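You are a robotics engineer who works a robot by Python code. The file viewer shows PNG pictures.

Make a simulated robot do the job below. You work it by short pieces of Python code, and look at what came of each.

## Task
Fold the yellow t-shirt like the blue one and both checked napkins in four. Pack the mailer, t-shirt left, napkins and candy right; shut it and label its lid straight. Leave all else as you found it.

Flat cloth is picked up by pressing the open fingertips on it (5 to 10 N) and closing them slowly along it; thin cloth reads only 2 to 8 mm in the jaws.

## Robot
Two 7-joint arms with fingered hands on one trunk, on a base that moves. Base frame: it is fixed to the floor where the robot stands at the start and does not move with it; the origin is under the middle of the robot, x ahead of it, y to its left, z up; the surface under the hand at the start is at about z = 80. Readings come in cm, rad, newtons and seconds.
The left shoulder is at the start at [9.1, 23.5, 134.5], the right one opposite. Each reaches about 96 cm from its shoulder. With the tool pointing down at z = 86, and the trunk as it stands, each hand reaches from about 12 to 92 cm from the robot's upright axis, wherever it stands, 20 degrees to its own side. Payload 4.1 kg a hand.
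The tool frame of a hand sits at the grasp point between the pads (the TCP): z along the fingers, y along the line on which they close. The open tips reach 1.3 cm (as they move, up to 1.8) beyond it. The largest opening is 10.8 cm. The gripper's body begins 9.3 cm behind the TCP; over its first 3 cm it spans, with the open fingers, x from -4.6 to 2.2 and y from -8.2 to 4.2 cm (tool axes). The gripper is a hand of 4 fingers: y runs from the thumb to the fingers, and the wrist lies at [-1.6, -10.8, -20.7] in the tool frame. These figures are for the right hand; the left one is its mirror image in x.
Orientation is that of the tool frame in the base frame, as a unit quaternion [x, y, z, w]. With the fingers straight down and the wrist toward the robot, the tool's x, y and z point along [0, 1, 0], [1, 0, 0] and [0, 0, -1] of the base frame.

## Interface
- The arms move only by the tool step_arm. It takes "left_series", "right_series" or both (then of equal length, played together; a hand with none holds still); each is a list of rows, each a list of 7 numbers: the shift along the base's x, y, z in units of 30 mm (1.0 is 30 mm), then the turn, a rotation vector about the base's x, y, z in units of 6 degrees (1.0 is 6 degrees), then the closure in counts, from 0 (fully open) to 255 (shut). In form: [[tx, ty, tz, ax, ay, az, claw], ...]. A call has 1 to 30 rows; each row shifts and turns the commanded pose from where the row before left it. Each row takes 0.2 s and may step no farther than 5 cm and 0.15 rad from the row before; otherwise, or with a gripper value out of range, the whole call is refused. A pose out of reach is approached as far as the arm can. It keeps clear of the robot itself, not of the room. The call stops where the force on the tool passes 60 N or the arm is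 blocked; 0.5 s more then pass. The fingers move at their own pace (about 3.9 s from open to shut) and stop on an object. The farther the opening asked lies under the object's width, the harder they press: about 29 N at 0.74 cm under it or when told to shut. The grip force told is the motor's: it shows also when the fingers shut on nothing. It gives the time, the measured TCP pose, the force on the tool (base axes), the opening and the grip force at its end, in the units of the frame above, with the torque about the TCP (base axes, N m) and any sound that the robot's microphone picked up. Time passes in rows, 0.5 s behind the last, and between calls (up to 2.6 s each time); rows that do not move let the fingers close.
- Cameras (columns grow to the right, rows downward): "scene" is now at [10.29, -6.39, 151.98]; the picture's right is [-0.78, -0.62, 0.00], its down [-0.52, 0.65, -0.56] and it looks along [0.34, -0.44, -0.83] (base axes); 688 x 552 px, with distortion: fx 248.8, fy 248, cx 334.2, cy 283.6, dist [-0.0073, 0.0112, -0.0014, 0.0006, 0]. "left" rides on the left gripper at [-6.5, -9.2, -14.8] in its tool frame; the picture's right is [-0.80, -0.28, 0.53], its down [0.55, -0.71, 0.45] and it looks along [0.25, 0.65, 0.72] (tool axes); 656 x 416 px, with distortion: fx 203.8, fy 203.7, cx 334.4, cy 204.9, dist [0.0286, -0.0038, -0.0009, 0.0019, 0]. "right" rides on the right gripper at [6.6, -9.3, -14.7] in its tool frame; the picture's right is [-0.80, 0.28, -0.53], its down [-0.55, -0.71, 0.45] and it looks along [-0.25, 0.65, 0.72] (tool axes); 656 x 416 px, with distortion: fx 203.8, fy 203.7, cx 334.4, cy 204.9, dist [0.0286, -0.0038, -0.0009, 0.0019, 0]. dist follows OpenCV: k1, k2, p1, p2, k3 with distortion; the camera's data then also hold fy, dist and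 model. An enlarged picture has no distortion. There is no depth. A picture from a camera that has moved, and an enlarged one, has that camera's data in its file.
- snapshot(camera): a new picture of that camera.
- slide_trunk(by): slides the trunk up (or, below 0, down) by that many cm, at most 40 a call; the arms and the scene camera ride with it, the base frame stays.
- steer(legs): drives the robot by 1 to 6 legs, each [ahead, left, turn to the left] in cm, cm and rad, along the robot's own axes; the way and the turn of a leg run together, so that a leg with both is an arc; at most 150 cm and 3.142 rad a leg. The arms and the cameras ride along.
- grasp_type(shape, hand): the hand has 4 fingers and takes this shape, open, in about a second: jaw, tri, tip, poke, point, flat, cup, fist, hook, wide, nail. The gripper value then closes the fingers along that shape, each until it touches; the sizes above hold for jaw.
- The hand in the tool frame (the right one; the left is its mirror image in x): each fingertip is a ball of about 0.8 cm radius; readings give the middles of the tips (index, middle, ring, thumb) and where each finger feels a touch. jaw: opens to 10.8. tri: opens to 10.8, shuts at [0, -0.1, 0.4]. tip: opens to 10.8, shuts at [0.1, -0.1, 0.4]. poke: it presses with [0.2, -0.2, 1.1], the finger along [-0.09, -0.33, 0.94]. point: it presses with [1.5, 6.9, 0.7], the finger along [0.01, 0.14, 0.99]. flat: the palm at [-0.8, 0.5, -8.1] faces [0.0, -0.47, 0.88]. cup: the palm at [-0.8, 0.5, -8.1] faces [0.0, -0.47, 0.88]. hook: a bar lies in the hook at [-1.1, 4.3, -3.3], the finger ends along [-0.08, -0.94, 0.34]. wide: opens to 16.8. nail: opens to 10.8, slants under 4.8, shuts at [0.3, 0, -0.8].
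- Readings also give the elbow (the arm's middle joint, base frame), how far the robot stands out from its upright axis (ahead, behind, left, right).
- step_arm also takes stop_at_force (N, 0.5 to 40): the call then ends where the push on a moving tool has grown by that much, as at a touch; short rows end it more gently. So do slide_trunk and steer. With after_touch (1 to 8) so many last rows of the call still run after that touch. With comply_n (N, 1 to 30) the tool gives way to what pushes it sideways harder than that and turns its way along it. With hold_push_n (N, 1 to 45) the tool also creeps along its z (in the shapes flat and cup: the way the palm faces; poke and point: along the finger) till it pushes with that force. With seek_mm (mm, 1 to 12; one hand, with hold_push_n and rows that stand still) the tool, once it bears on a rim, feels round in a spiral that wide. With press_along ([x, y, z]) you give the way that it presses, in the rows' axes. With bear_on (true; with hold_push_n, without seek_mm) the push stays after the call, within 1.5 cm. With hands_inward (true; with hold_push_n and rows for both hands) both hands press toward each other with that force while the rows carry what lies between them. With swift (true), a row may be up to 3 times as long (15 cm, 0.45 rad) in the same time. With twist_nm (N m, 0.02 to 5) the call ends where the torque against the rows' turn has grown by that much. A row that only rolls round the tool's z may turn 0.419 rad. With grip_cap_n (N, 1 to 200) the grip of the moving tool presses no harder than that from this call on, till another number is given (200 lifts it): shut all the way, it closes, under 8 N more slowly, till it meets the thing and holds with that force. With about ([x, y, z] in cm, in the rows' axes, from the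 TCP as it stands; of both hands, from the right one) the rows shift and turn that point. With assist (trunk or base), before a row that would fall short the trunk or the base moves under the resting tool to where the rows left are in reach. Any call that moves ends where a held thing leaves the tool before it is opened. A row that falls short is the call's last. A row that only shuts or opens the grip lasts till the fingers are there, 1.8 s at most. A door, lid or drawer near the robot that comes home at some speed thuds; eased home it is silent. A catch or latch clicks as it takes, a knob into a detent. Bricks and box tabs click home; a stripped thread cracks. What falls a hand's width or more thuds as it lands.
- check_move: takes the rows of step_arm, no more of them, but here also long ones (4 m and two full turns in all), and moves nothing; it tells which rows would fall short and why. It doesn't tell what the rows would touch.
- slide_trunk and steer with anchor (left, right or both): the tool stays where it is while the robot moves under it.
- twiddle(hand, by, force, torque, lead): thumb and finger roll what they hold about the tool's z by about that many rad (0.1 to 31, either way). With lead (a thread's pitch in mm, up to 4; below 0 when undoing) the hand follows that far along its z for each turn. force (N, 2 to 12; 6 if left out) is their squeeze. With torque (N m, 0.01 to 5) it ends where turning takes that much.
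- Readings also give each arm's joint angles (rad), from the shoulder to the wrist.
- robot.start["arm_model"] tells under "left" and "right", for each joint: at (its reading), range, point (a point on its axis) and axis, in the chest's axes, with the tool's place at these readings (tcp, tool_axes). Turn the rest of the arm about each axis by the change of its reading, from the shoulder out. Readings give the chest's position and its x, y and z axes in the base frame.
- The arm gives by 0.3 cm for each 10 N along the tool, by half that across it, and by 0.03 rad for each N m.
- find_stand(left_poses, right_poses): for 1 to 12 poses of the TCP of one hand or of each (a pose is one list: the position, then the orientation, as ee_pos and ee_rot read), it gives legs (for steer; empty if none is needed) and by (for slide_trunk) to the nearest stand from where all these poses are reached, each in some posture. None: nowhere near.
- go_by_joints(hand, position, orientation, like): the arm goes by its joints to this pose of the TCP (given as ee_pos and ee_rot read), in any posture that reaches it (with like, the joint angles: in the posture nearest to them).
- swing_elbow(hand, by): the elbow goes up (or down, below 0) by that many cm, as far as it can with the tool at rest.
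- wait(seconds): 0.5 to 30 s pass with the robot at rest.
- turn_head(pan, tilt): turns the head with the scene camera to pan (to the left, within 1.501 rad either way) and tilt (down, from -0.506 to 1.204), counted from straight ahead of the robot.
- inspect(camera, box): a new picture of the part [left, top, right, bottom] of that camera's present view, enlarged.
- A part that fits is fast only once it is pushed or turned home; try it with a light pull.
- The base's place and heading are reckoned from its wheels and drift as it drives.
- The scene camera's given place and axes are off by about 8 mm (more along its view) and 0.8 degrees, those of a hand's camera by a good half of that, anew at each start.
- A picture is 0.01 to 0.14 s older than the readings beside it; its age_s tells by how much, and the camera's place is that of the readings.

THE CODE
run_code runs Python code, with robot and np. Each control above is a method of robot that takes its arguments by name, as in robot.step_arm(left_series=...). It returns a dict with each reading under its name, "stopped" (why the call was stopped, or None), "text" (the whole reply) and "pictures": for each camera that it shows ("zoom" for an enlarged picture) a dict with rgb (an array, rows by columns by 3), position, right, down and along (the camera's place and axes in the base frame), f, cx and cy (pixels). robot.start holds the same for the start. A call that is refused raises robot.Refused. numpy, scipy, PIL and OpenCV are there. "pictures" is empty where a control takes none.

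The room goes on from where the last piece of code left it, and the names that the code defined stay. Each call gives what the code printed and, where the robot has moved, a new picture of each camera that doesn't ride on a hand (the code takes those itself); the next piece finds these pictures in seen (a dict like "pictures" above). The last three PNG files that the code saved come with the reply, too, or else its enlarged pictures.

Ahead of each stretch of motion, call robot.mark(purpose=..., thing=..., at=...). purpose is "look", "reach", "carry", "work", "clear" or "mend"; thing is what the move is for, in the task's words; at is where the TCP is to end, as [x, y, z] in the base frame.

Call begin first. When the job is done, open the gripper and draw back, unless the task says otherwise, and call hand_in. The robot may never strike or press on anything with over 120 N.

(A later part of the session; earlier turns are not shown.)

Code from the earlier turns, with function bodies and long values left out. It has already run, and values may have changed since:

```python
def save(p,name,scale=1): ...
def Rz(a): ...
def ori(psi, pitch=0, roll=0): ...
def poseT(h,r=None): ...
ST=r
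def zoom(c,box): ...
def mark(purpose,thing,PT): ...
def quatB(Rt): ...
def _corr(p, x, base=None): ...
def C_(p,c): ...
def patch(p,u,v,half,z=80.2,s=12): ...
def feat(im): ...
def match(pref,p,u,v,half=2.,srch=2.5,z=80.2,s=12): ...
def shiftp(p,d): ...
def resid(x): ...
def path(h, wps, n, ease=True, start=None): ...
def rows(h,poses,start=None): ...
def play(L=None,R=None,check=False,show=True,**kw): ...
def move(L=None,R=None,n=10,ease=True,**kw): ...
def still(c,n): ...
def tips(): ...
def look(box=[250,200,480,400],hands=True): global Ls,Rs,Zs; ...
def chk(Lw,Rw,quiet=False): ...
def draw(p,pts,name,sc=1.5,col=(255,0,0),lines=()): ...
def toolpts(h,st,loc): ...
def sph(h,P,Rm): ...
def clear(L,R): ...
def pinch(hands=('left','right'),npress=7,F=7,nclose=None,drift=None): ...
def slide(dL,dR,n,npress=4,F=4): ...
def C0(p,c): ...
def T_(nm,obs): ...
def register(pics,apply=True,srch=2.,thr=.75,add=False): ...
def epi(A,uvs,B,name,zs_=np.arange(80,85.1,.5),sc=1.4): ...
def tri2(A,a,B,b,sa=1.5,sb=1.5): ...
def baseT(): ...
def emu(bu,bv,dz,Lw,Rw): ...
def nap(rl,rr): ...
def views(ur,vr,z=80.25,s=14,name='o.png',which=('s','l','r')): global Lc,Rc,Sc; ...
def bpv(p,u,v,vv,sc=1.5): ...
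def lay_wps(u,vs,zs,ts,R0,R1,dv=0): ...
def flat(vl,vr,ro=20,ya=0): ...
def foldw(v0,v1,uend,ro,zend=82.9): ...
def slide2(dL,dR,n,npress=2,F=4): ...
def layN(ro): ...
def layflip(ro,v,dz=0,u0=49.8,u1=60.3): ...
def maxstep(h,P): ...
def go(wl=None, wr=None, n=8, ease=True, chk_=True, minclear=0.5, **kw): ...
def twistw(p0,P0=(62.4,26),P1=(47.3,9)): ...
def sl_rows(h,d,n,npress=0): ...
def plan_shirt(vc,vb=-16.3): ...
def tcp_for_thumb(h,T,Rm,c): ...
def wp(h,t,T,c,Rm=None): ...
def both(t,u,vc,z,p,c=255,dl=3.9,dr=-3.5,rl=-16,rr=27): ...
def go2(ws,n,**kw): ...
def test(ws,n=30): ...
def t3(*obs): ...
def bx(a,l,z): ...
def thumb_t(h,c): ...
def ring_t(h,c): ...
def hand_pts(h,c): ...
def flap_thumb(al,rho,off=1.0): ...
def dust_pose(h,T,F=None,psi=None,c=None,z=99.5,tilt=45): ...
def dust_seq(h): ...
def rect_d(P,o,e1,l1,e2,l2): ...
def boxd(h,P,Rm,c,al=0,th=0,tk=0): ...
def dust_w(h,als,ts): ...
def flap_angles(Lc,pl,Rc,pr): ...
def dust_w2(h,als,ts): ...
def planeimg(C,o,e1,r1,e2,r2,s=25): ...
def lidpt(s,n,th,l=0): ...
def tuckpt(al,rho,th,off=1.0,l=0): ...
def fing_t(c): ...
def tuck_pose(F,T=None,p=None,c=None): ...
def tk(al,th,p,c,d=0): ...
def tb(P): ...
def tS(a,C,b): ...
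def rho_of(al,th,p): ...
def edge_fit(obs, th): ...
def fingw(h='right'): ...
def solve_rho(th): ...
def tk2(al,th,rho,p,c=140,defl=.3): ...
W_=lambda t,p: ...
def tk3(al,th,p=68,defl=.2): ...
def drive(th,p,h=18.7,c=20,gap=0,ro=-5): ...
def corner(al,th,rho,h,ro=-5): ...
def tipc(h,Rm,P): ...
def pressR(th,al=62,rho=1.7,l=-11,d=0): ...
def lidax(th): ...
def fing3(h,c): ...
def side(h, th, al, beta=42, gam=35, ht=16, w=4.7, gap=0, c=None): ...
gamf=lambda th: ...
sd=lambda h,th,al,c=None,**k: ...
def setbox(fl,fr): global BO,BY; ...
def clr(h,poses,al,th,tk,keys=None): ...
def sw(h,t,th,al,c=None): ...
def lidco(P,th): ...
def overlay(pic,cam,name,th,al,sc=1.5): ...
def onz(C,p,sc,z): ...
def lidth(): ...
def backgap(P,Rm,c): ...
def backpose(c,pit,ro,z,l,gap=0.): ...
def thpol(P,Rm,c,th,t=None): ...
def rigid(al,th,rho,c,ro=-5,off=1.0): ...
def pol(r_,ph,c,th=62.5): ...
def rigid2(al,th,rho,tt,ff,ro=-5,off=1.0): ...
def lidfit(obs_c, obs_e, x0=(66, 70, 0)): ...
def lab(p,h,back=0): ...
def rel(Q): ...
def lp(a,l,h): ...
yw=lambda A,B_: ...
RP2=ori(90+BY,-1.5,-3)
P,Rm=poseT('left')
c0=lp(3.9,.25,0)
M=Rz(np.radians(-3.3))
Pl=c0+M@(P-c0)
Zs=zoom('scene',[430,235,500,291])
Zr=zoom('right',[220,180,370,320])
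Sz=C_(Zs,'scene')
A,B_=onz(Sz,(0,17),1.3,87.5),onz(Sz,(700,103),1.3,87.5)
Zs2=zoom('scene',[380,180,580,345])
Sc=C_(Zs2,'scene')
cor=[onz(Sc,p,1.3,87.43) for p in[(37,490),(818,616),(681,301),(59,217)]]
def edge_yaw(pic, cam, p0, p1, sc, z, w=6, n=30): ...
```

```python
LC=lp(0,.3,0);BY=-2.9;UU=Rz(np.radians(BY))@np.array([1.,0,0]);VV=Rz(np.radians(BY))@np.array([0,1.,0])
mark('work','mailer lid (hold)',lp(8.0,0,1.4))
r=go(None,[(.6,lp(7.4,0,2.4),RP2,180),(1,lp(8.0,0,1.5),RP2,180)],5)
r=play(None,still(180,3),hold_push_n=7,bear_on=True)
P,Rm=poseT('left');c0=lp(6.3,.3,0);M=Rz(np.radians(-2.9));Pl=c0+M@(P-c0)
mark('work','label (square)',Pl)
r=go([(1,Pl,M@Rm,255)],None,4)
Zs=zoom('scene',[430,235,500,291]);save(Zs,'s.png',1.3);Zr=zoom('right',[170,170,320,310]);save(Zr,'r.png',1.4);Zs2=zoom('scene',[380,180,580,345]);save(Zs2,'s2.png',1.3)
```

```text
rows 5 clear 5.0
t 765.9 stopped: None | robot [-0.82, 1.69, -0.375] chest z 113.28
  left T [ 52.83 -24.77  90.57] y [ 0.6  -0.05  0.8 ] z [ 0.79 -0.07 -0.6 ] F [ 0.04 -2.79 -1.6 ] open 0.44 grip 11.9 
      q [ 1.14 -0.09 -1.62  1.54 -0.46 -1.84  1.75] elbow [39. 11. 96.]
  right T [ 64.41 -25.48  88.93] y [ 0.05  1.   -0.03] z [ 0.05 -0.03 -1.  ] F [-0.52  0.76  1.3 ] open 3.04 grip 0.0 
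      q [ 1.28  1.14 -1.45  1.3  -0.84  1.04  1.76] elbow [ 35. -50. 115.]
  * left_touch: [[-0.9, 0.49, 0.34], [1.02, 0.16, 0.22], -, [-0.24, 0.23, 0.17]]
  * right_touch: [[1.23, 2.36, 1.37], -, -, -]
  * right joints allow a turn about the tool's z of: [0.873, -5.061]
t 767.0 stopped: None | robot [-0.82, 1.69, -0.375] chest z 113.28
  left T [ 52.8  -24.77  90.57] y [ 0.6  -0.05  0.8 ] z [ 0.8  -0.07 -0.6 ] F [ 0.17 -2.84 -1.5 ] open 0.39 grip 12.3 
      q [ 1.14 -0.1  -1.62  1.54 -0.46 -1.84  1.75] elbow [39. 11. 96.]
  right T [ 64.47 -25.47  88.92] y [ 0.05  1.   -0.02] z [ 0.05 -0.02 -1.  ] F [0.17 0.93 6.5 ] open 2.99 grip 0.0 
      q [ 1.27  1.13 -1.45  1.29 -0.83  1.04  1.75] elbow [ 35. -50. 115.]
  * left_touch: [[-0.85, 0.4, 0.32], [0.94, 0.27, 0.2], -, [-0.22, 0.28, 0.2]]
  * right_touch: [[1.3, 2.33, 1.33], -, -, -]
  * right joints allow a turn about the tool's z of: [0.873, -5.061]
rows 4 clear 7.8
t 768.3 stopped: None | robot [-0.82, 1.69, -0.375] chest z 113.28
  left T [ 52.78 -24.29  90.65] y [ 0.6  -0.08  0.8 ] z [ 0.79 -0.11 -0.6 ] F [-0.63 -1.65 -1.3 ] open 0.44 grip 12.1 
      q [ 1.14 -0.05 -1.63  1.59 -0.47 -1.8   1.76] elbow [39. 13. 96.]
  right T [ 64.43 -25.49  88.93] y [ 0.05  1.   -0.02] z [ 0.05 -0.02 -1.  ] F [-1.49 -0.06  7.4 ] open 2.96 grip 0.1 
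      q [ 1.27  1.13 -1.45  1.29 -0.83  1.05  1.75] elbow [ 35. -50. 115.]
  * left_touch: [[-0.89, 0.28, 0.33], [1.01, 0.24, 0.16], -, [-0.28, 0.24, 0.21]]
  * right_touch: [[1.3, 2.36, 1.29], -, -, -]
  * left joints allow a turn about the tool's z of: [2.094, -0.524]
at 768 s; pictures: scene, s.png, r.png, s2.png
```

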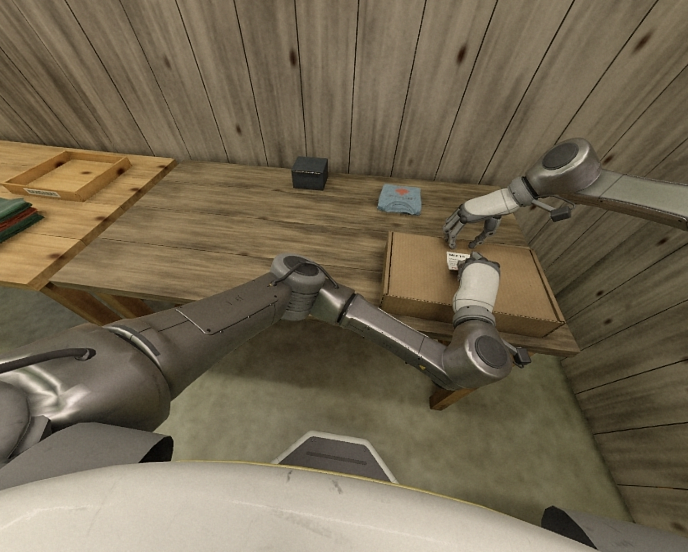

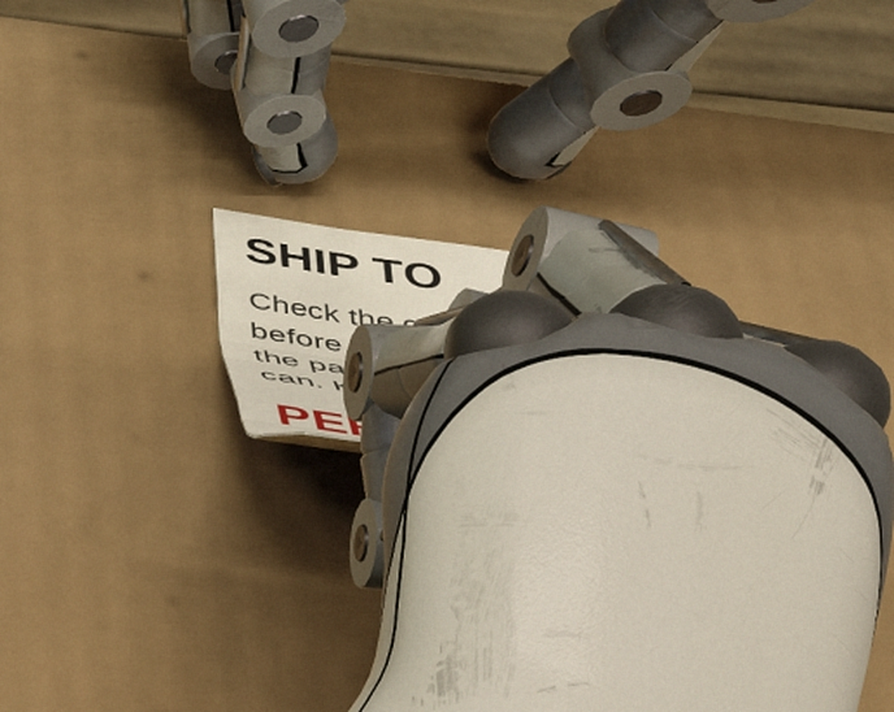

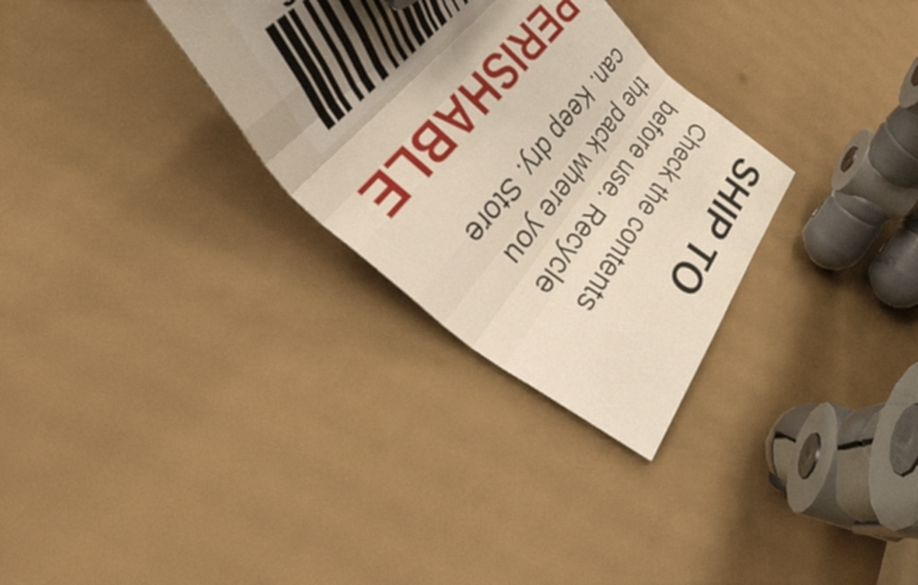

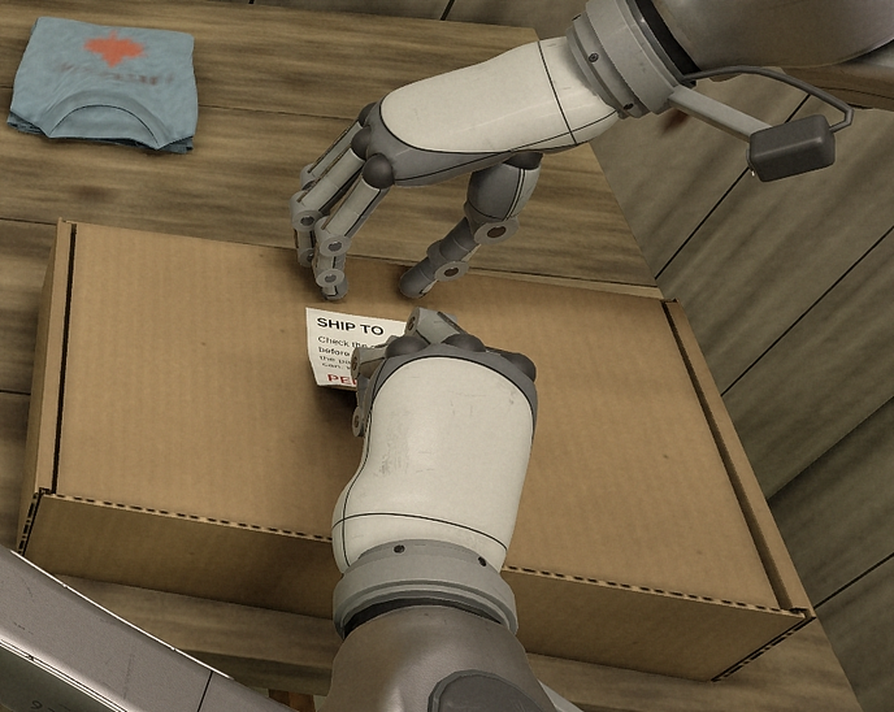

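```python
Sz=C_(Zs,'scene');Rc=C_(Zr,'right')
print('scene far',edge_yaw(Zs,'scene',(222,209),(495,249),1.3,87.5),'left',edge_yaw(Zs,'scene',(214,218),(219,325),1.3,87.5))
print('R far',edge_yaw(Zr,'right',(790,181),(657,450),1.4,87.5),'R right',edge_yaw(Zr,'right',(510,374),(640,454),1.4,87.5))
print('hinge',edge_yaw(Zs2,'scene',(90,223),(280,249),1.3,87.5))
print(tri2(Sz,(213,208),Rc,(795,172),1.3,1.4),rel(onz(Rc,(795,172),1.4,87.5)),rel(onz(Rc,(651,461),1.4,87.5)),rel(onz(Rc,(485,357),1.4,87.5)))
```

```text
scene far (-3.39, 0.022) left (-5.27, 0.005)
R far (-4.67, 0.005) R right (-5.03, 0.003)
hinge (-2.75, 0.035)
(array([ 62.48, -21.55,  87.49]), array([0.04, 0.04])) [5.84 3.86 0.05] [ 5.58 -3.74  0.05] [ 1.98 -3.61  0.05]
at 768 s; pictures: none, as the robot has not moved
```

```python
P,Rm=poseT('left');M=Rz(np.radians(1.3));Pl=c0+M@(P-c0)
r=go([(1,Pl,M@Rm,255)],None,2)
Zs=zoom('scene',[430,235,500,291]);save(Zs,'s.png',1.3);Zr=zoom('right',[170,170,320,310]);save(Zr,'r.png',1.4)
print('scene left',edge_yaw(Zs,'scene',(211,218),(218,325),1.3,87.5,w=9))
print('R far',edge_yaw(Zr,'right',(790,181),(657,450),1.4,87.5,w=8),'R right',edge_yaw(Zr,'right',(510,374),(640,454),1.4,87.5,w=8))
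```

```text
rows 2 clear 7.8
t 769.2 stopped: None | robot [-0.82, 1.69, -0.375] chest z 113.28
  left T [ 52.76 -24.43  90.6 ] y [ 0.6  -0.07  0.8 ] z [ 0.79 -0.1  -0.6 ] F [-0.69 -0.17 -0.8 ] open 0.39 grip 12.3 
      q [ 1.14 -0.07 -1.62  1.58 -0.47 -1.81  1.75] elbow [39. 12. 95.]
  right T [ 64.42 -25.51  88.87] y [ 0.05  1.   -0.02] z [ 0.05 -0.02 -1.  ] F [-1.75 -0.48  6.5 ] open 3.12 grip 0.1 
      q [ 1.27  1.13 -1.45  1.29 -0.83  1.05  1.75] elbow [ 35. -50. 115.]
  * left_touch: [[-0.88, 0.3, 0.31], [1.01, 0.15, 0.17], -, [-0.25, 0.13, 0.24]]
  * right_touch: [[1.31, 2.34, 1.17], -, -, -]
  * left joints allow a turn about the tool's z of: [2.094, -0.524]
scene left (-3.71, 0.004)
R far (-3.15, 0.004) R right (-3.99, 0.003)
at 769 s; pictures: scene, s.png, r.png
```

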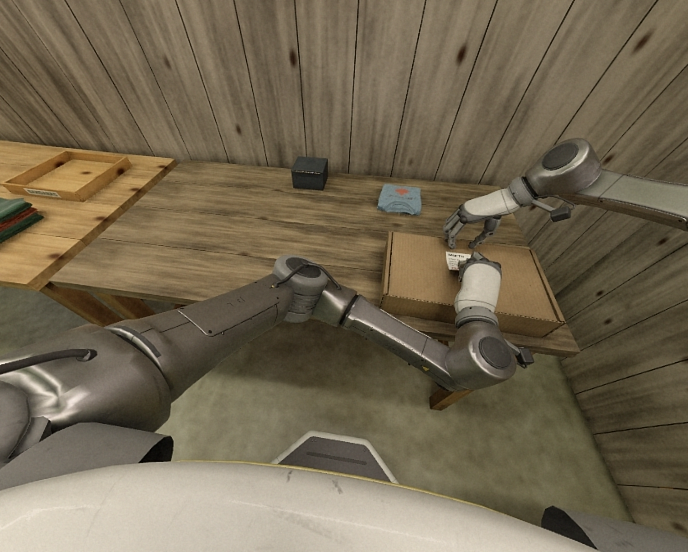

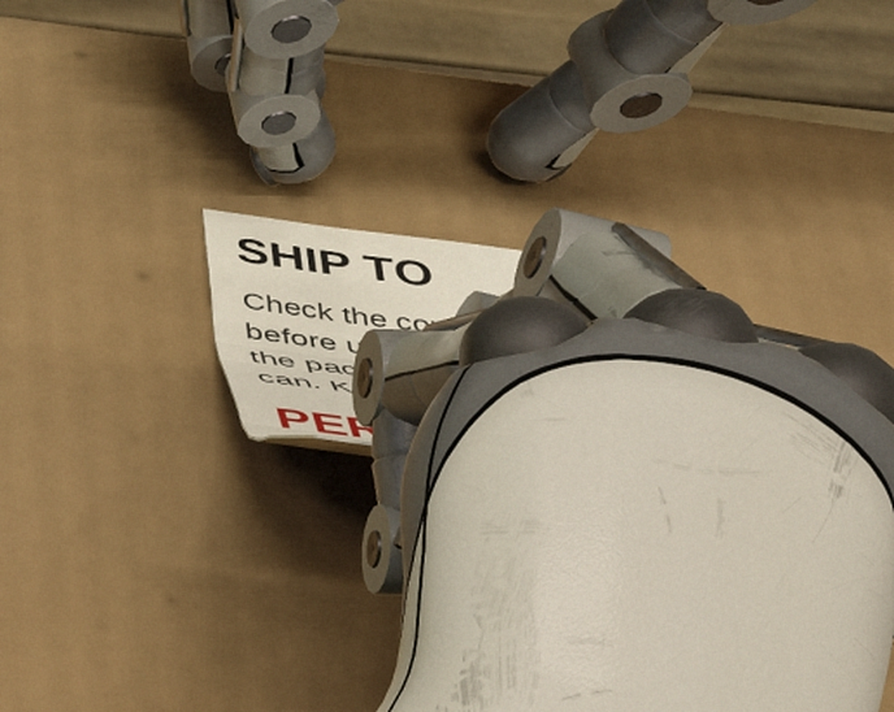

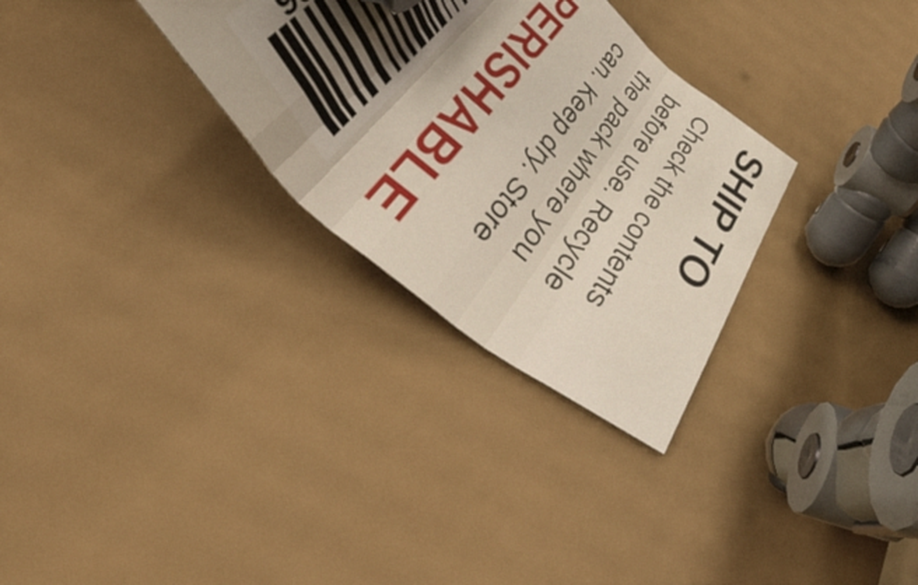

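```python
RP2=ori(90+BY,0,-1.5)
mark('work','label (press on)',lp(3.7,.1,1.4))
r=go(None,[(.3,lp(7.4,0,2.3),RP2,180),(.7,lp(4.3,.1,2.3),RP2,180),(1,lp(3.7,.1,1.55),RP2,180)],6)
r=play(None,still(180,5),hold_push_n=18,bear_on=True)
P,Rm=poseT('left')
mark('clear','label',P+[0,0,.4])
L=path('left',[(.3,P+[0,0,.3],Rm,212),(1,P+[0,0,.4],Rm,212)],5,ease=False)
r=play(L,None)
print(ST['left_fingertips'])
Zs=zoom('scene',[380,180,580,345]);save(Zs,'s.png',1.3);Zr=zoom('right',[200,150,370,310]);save(Zr,'r.png',1.4);Zl=zoom('left',[285,205,425,315]);save(Zl,'z.png',1.3)
```

```text
rows 6 clear 3.7
t 770.9 stopped: None | robot [-0.82, 1.69, -0.375] chest z 113.28
  left T [ 52.78 -24.41  90.59] y [ 0.6  -0.07  0.8 ] z [ 0.79 -0.1  -0.6 ] F [-0.89  0.07 -1.  ] open 0.39 grip 11.7 
      q [ 1.14 -0.07 -1.62  1.58 -0.47 -1.81  1.75] elbow [39. 12. 96.]
  right T [ 60.22 -25.15  88.85] y [ 0.05  1.   -0.  ] z [ 0.03 -0.01 -1.  ] F [-0.2   0.24  4.1 ] open 3.12 grip 0.0 
      q [ 1.24  1.22 -1.44  1.46 -0.84  1.    1.81] elbow [ 32. -53. 116.]
  * left_touch: [[-0.89, 0.34, 0.37], [0.85, 0.27, 0.29], -, [-0.19, 0.22, 0.23]]
  * right_touch: [[1.31, 2.44, 1.35], -, -, [0.23, -2.81, 1.26]]
  * right joints allow a turn about the tool's z of: [0.698, -5.236]
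t 772.4 stopped: None | robot [-0.82, 1.69, -0.375] chest z 113.29
  left T [ 52.74 -24.42  90.61] y [ 0.6  -0.07  0.8 ] z [ 0.79 -0.1  -0.6 ] F [-0.45 -1.04 -0.9 ] open 0.39 grip 11.9 
      q [ 1.14 -0.07 -1.62  1.58 -0.47 -1.81  1.75] elbow [39. 12. 95.]
  right T [ 60.22 -25.02  88.59] y [0.05 1.   0.  ] z [ 0.03 -0.   -1.  ] F [-1.62 -0.   17.2 ] open 2.94 grip 1.3 
      q [ 1.24  1.21 -1.44  1.45 -0.84  0.99  1.8 ] elbow [ 32. -53. 115.]
  * left_touch: [[-0.95, 0.31, 0.36], [0.98, 0.32, 0.21], -, [-0.19, 0.26, 0.25]]
  * right_touch: [[1.26, 1.41, 1.13], [-1.2, 1.84, 1.1], -, [0.34, -1.62, 1.1]]
  * right joints allow a turn about the tool's z of: [0.698, -5.236]
t 774.5 stopped: None | robot [-0.82, 1.69, -0.375] chest z 113.28
  left T [ 52.74 -24.45  91.04] y [ 0.6  -0.07  0.8 ] z [ 0.79 -0.1  -0.6 ] F [-0.52 -0.32 -1.3 ] open 1.95 grip 0.1 
      q [ 1.14 -0.07 -1.62  1.58 -0.47 -1.81  1.75] elbow [39. 12. 96.]
  right T [ 60.24 -25.01  88.6 ] y [ 0.05  1.   -0.  ] z [ 0.03 -0.   -1.  ] F [-2.21 -0.67 18.8 ] open 3.04 grip 0.2 
      q [ 1.24  1.21 -1.44  1.45 -0.84  0.99  1.8 ] elbow [ 32. -53. 115.]
  * left_touch: [-, -, -, [0.13, -1.22, 0.3]]
  * right_touch: [[1.22, 1.56, 1.0], [-1.1, 1.78, 1.16], -, [0.42, -1.84, 1.07]]
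  * left joints allow a turn about the tool's z of: [2.269, -0.524]
[[-0.92, 1.79, 0.33], [0.92, 1.7, 0.35], [2.72, -0.79, -6.02], [0.07, -1.99, 0.43]]
at 775 s; pictures: scene, s.png, r.png, z.png
```

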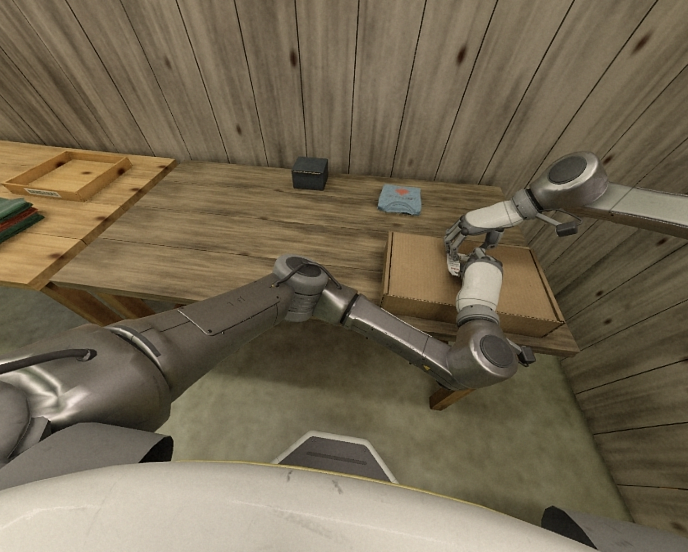

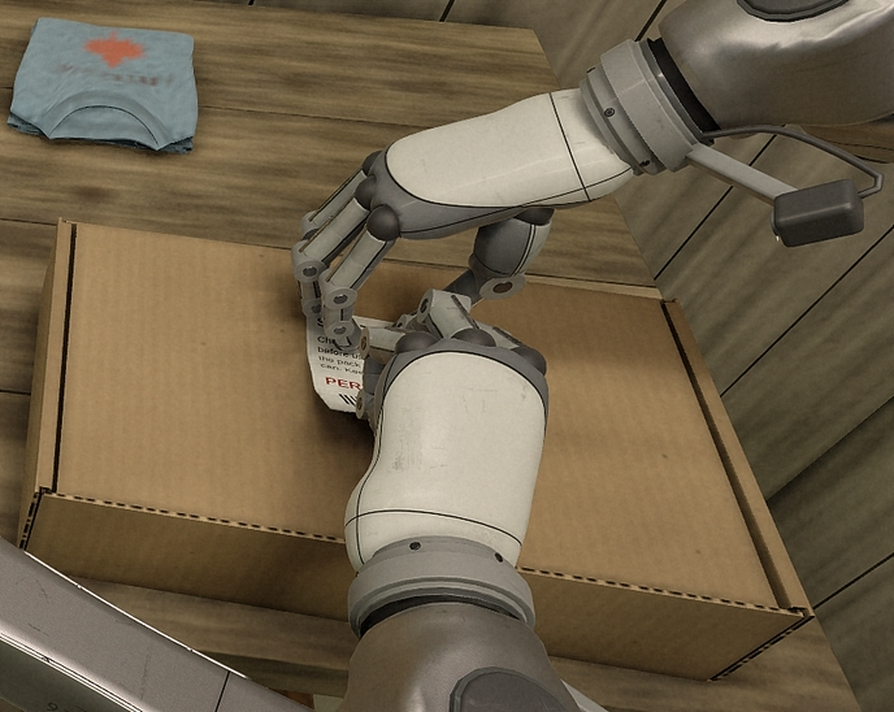

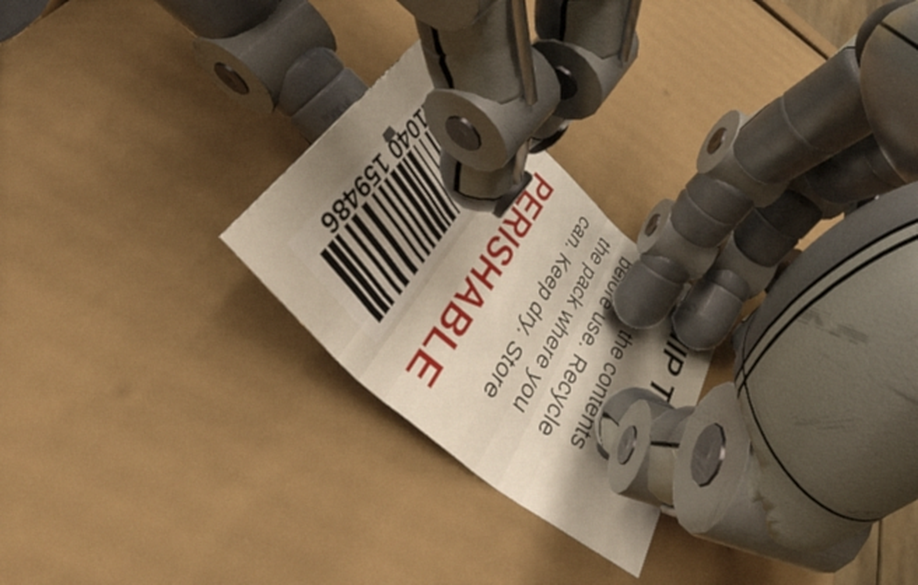

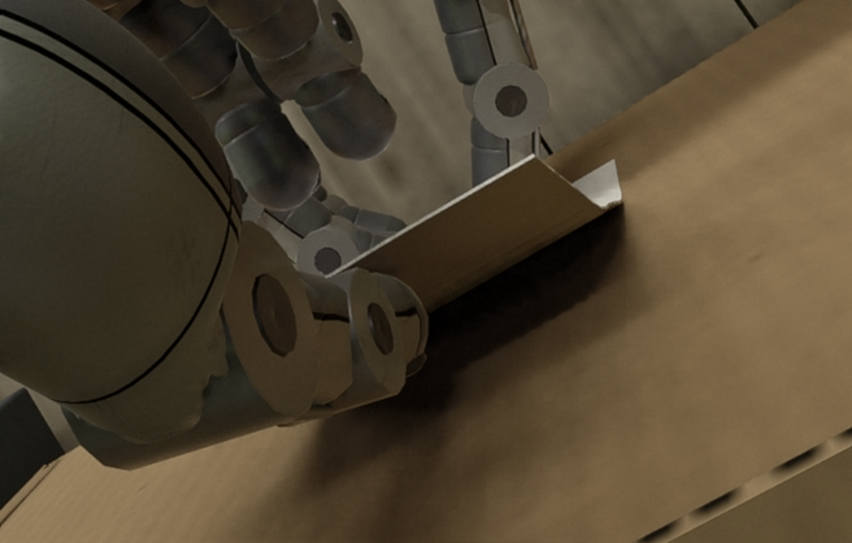

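```python
P,Rm=poseT('left')
mark('clear','label',P-3*UU)
L=path('left',[(1,P-3.0*UU+[0,0,.1],Rm,212)],8,ease=False)
r=play(L,None,stop_at_force=13)
print(ST['left_fingertips'])
Zs=zoom('scene',[380,180,580,345]);save(Zs,'s.png',1.3);Zr=zoom('right',[200,150,370,310]);save(Zr,'r.png',1.4);Zl=zoom('left',[285,205,425,315]);save(Zl,'z.png',1.3)
```

```text
t 776.0 stopped: stopped in row 5 (left hand): the force on the tool changed by as much as was asked; the commanded pose now lies on the row's line, as far along as the tool got | robot [-0.83, 1.7, -0.375] chest z 113.28
  left T [ 52.02 -24.32  90.95] y [ 0.6  -0.07  0.8 ] z [ 0.79 -0.1  -0.6 ] F [ 2.01  0.37 -1.5 ] open 2.0 grip 0.0 
      q [ 1.13 -0.07 -1.62  1.59 -0.48 -1.83  1.74] elbow [39. 12. 95.]
  right T [ 60.2  -25.    88.62] y [ 0.05  1.   -0.  ] z [ 0.03 -0.   -1.  ] F [-2.95  0.11 17.3 ] open 3.12 grip 0.8 
      q [ 1.24  1.21 -1.44  1.45 -0.84  0.99  1.8 ] elbow [ 32. -53. 115.]
  * left_touch: [-, -, -, [-0.02, -1.09, 0.08]]
  * right_touch: [[1.16, 1.55, 1.11], [-1.21, 1.92, 1.07], -, [0.46, -1.87, 1.11]]
  * left joints allow a turn about the tool's z of: [2.269, -0.524]
  * stopped in row 5 (left hand): the force on the tool changed by as much as was asked; the commanded pose now lies on the row's line, as far along as the tool got
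[[-0.92, 1.79, 0.33], [0.92, 1.7, 0.35], [2.72, -0.79, -6.02], [0.03, -1.76, 0.38]]
at 776 s; pictures: scene, s.png, r.png, z.png
```

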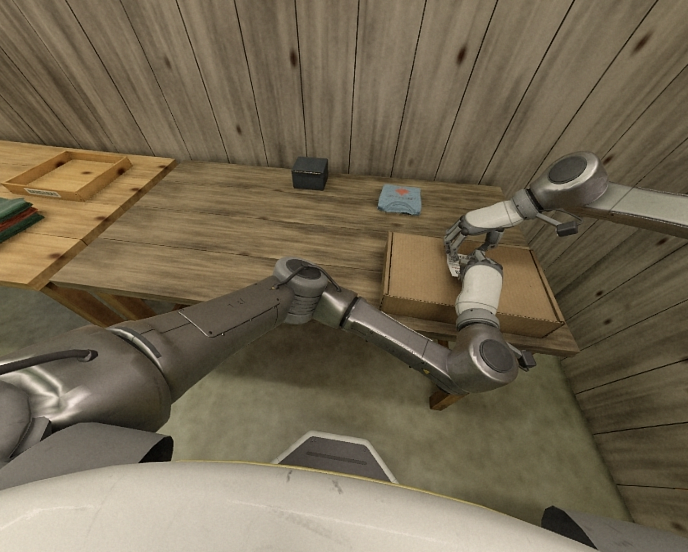

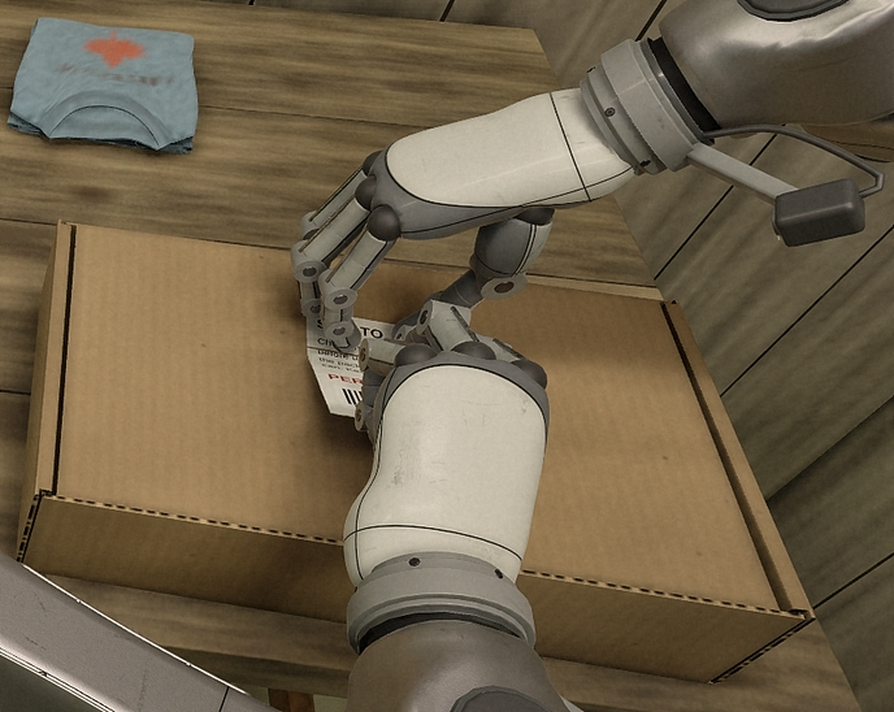

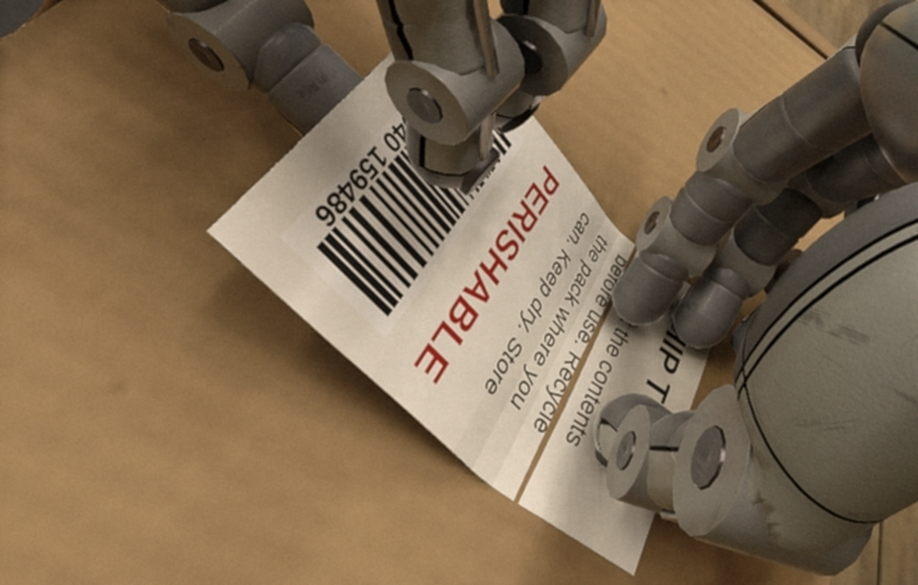

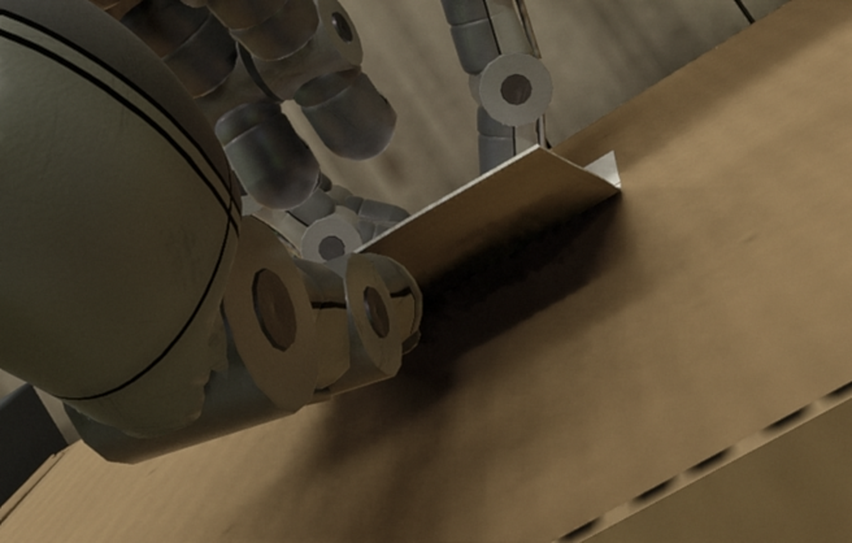

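```python
Z2=zoom('right',[275,240,335,295]);save(Z2,'r2.png',1.4)
Lz=C_(Zl,'left');Rc=C_(Zr,'right');P,Rm=poseT('left')
Q,e=tri2(Lz,(538,146),Rc,(206,231),1.3,1.4);T=P+Rm@np.array(ST['left_fingertips'][3]);print('near R',rel(Q),e,'thumb',rel(T),'touch',rel(P+Rm@np.array(ST['left_touch'][3])))
print('far R',rel(onz(Rc,(634,576),1.4,87.5)),'hinge R',rel(onz(Rc,(516,501),1.4,87.5)),edge_yaw(Zr,'right',(530,510),(625,571),1.4,87.5))
Sc=C_(Zs,'scene');cor=[onz(Sc,p,1.3,87.43) for p in[(38,492),(816,618),(680,303),(60,220)]];print([rel(c) for c in cor],yw(cor[0],cor[1]),yw(cor[3],cor[2]))
```

```text
near R [-5.61 -3.22  2.74] [0.01 0.01] thumb [-5.25  0.62  1.87] touch [-5.09  0.56  2.58]
far R [ 5.34 -3.82  0.05] hinge R [ 2.11 -3.65  0.05] (-5.49, 0.002)
[array([-11.39,  18.84,  -0.02]), array([-11.39, -18.84,  -0.02]), array([ 10.94, -18.83,  -0.02]), array([10.98, 18.99, -0.02])] -2.9 -2.97
at 776 s; pictures: r2.png
```

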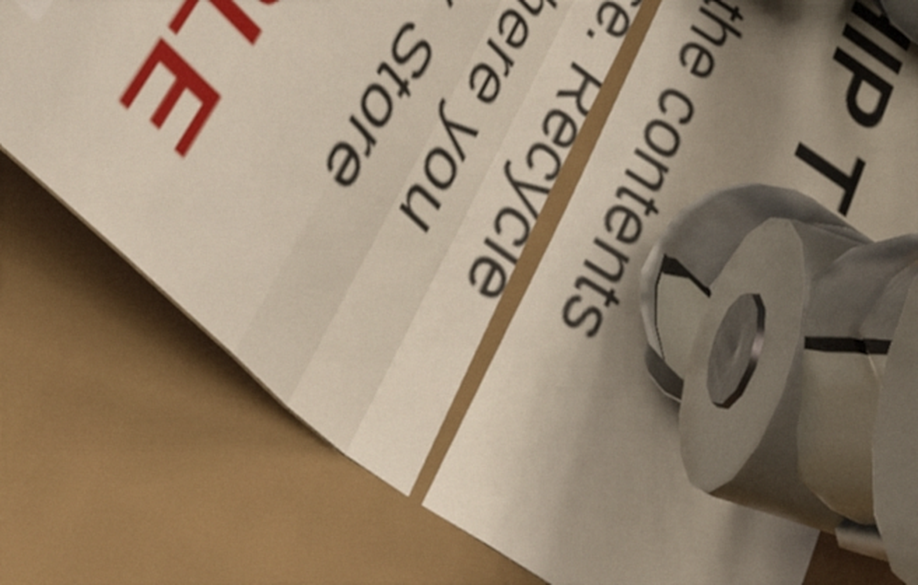

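```python
LC=lp(-.22,0,0)
P,Rm=poseT('left')
mark('mend','label (square)',lp(8.0,0,1.45))
r=go([(1,P+.08*UU,Rm,212)],[(.3,lp(4.3,.1,2.4),RP2,180),(.7,lp(7.5,0,2.3),RP2,180),(1,lp(8.0,0,1.5),RP2,180)],6)
r=play(None,still(180,3),hold_push_n=7,bear_on=True)
P,Rm=poseT('left')
r=go([(1,P-.5*VV,Rm,212)],None,3)
Zs=zoom('scene',[430,235,500,291]);save(Zs,'s.png',1.3);Zr=zoom('right',[150,150,320,310]);save(Zr,'r.png',1.4);Zl=zoom('left',[285,205,425,315]);save(Zl,'z.png',1.3)
```

```text
rows 6 clear 4.5
t 777.7 stopped: None | robot [-0.83, 1.69, -0.375] chest z 113.3
  left T [ 52.16 -24.45  91.06] y [ 0.6  -0.07  0.8 ] z [ 0.79 -0.1  -0.6 ] F [ 0.67 -1.13 -1.3 ] open 2.0 grip 0.0 
      q [ 1.13 -0.07 -1.62  1.59 -0.48 -1.82  1.74] elbow [39. 12. 95.]
  right T [ 64.22 -25.57  88.82] y [ 0.05  1.   -0.  ] z [ 0.03 -0.   -1.  ] F [-5.87  0.13 13.9 ] open 3.2 grip 5.4 
      q [ 1.26  1.13 -1.43  1.27 -0.81  1.07  1.74] elbow [ 35. -50. 114.]
  * left_touch: [-, -, -, [0.14, -1.06, 0.09]]
  * right_touch: [[1.24, 2.41, 1.28], -, -, [0.22, -2.69, 1.26]]
  * left joints allow a turn about the tool's z of: [2.269, -0.524]
  * right joints allow a turn about the tool's z of: [0.873, -5.061]
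t 778.8 stopped: stopped in row 3 (right hand): the held thing left the tool; the commanded pose is now the measured one | robot [-0.82, 1.69, -0.375] chest z 113.26
  left T [ 52.25 -24.45  91.02] y [ 0.6  -0.07  0.8 ] z [ 0.79 -0.1  -0.6 ] F [ 0.43 -1.34 -0.6 ] open 1.64 grip 0.1 
      q [ 1.13 -0.07 -1.62  1.59 -0.48 -1.83  1.73] elbow [39. 12. 95.]
  right T [ 64.33 -25.5   88.86] y [0.05 1.   0.01] z [ 0.02  0.   -1.  ] F [-0.87 -0.24  1.  ] open 3.09 grip 0.2 
      q [ 1.26  1.13 -1.43  1.27 -0.81  1.07  1.74] elbow [ 35. -50. 114.]
  * left_touch: [-, -, -, [0.11, -0.99, 0.44]]
  * right_touch: [[1.28, 2.37, 1.28], -, -, [0.23, -2.81, 1.3]]
  * right joints allow a turn about the tool's z of: [0.873, -5.061]
  * stopped in row 3 (right hand): the held thing left the tool; the commanded pose is now the measured one
rows 3 clear 8.3
t 780.7 stopped: None | robot [-0.82, 1.69, -0.375] chest z 113.27
  left T [ 52.17 -24.9   91.04] y [ 0.6  -0.07  0.8 ] z [ 0.79 -0.1  -0.6 ] F [ 0.8  -0.11 -0.3 ] open 1.98 grip 0.0 
      q [ 1.13 -0.08 -1.61  1.58 -0.48 -1.82  1.73] elbow [39. 12. 95.]
  right T [ 64.29 -25.55  88.86] y [0.05 1.   0.  ] z [ 0.03  0.   -1.  ] F [-1.23 -0.71  0.4 ] open 3.25 grip 0.1 
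      q [ 1.26  1.13 -1.43  1.28 -0.81  1.07  1.74] elbow [ 35. -50. 115.]
  * right_touch: [-, -, -, [0.21, -2.78, 1.25]]
  * left joints allow a turn about the tool's z of: [2.269, -0.524]
at 781 s; pictures: scene, s.png, r.png, z.png
```

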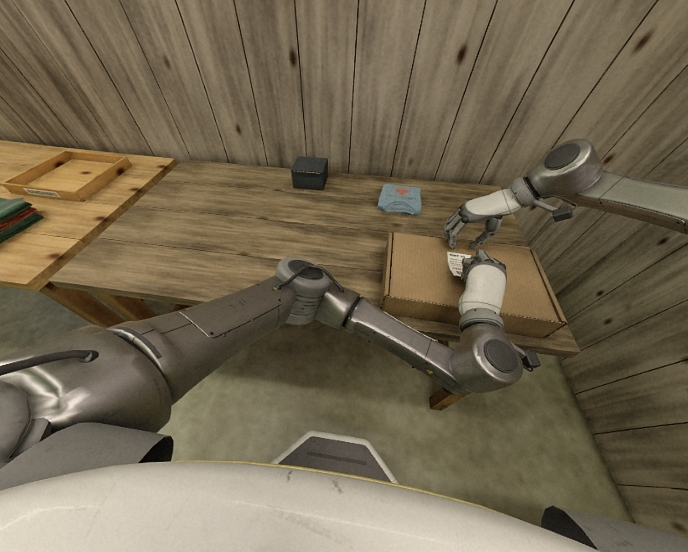

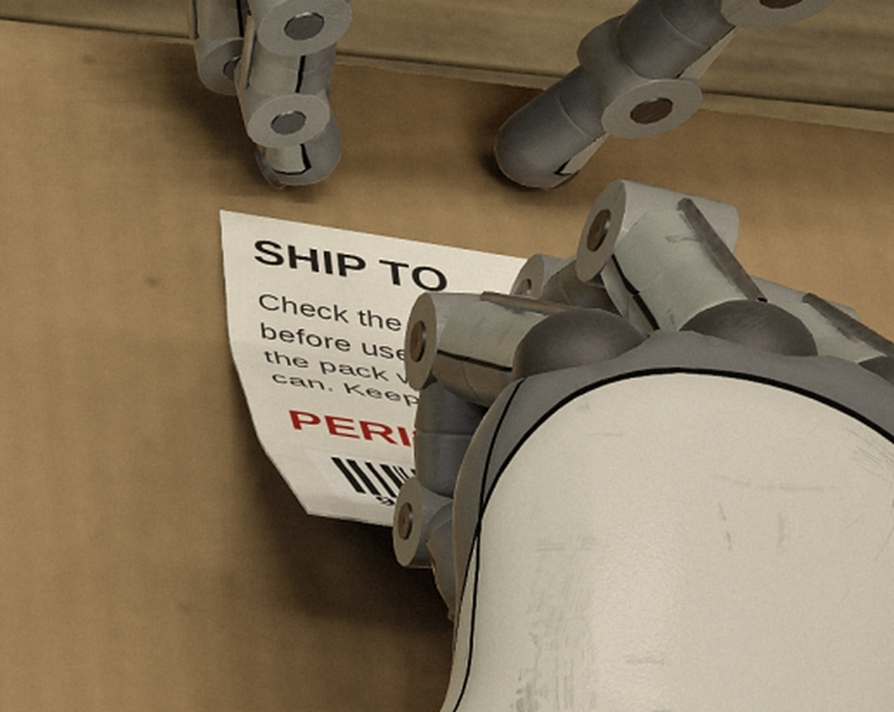

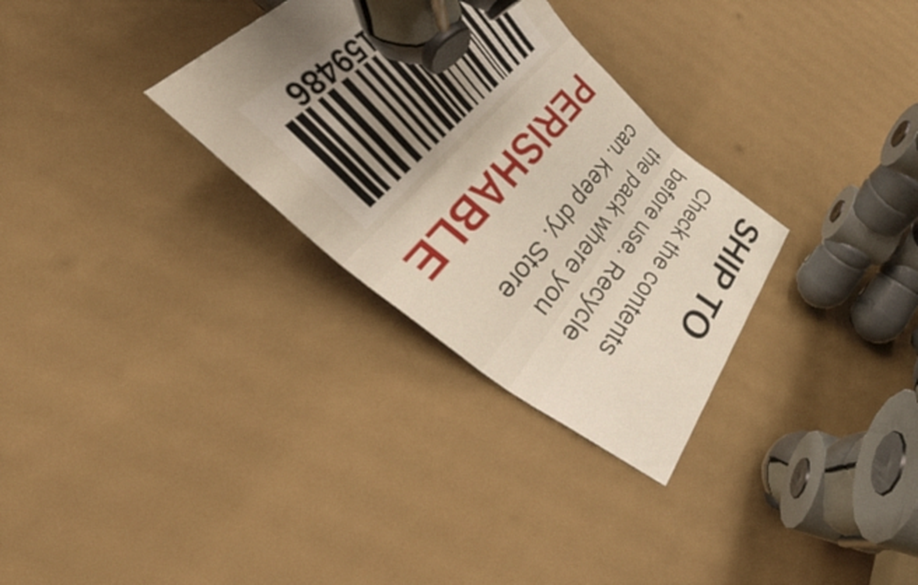

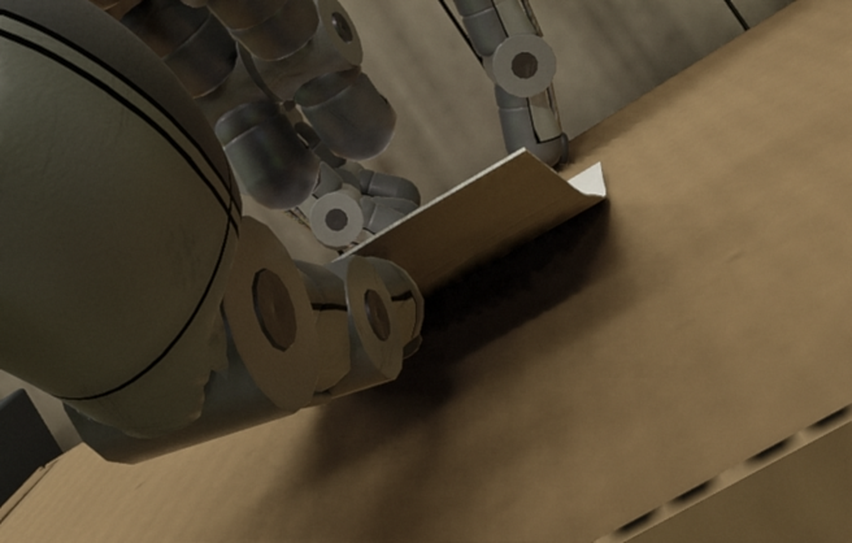

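```python
Lz=C_(Zl,'left');Rc=C_(Zr,'right');P,Rm=poseT('left');Sz=C_(Zs,'scene')
Q,e=tri2(Lz,(523,149),Rc,(144,93),1.3,1.4);T=P+Rm@np.array(ST['left_fingertips'][3]);print('near R',rel(Q),e,'thumb',rel(T))
print('far R',rel(onz(Rc,(665,486),1.4,87.5)),'far L',rel(onz(Rc,(789,230),1.4,87.5)),rel(onz(Sz,(220,210),1.3,87.5)))
print('R far',edge_yaw(Zr,'right',(785,238),(670,476),1.4,87.5),'R right',edge_yaw(Zr,'right',(535,405),(655,480),1.4,87.5),'scene',edge_yaw(Zs,'scene',(230,211),(510,257),1.3,87.5),edge_yaw(Zs,'scene',(221,220),(228,320),1.3,87.5))
Zs2=zoom('scene',[380,180,580,345]);save(Zs2,'s2.png',1.3)
```

```text
near R [-5.11 -3.6   2.91] [0.01 0.01] thumb [-4.91  0.09  2.01]
far R [ 5.74 -3.96  0.05] far L [6.01 3.69 0.05] [5.93 3.7  0.05]
R far (-4.91, 0.003) R right (-4.8, 0.003) scene (-4.86, 0.003) (-4.79, 0.005)
at 781 s; pictures: s2.png
```

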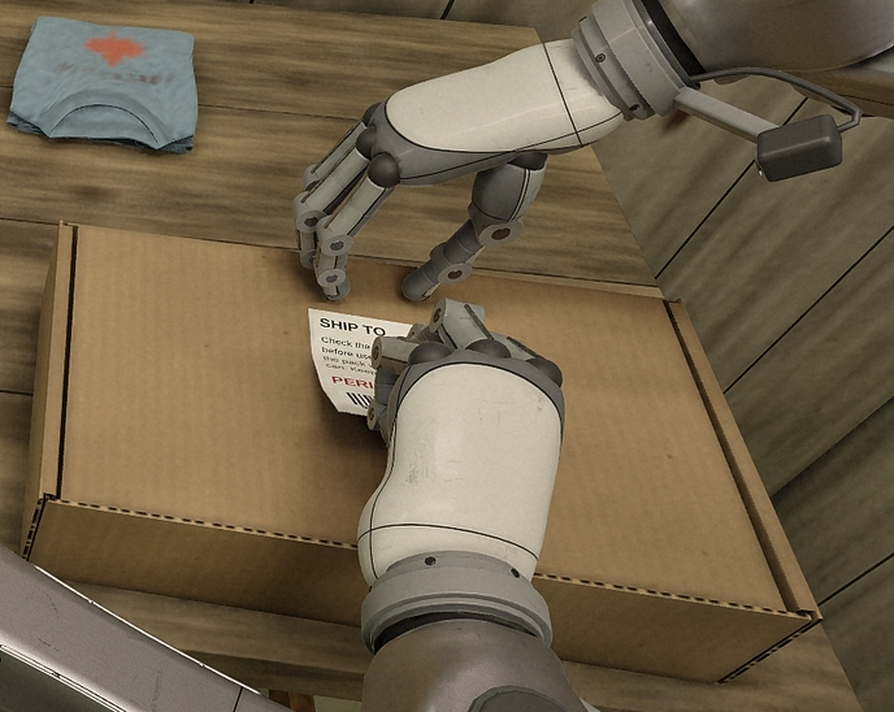

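```python
Sc=C_(Zs2,'scene');cor=[onz(Sc,p,1.3,87.43) for p in[(41,495),(822,617),(682,301),(61,221)]];print([rel(c) for c in cor],yw(cor[0],cor[1]),yw(cor[3],cor[2]))
print('hinge',edge_yaw(Zs2,'scene',(90,226),(280,251),1.3,87.5),'left gap',edge_yaw(Zs2,'scene',(76,240),(61,480),1.3,87.4,w=3))
Zb=zoom('scene',[375,222,465,294]);Zc=zoom('scene',[490,235,590,345]);save(Zb,'s.png',1.3);save(Zc,'s2.png',1.3)
```

```text
[array([-11.25,  18.63,  -0.02]), array([-10.99, -19.1 ,  -0.02]), array([ 11.33, -18.92,  -0.02]), array([11.11, 18.88, -0.02])] -2.51 -2.57
hinge (-2.35, 0.046) left gap (-2.47, 0.006)
at 781 s; pictures: s.png, s2.png
```

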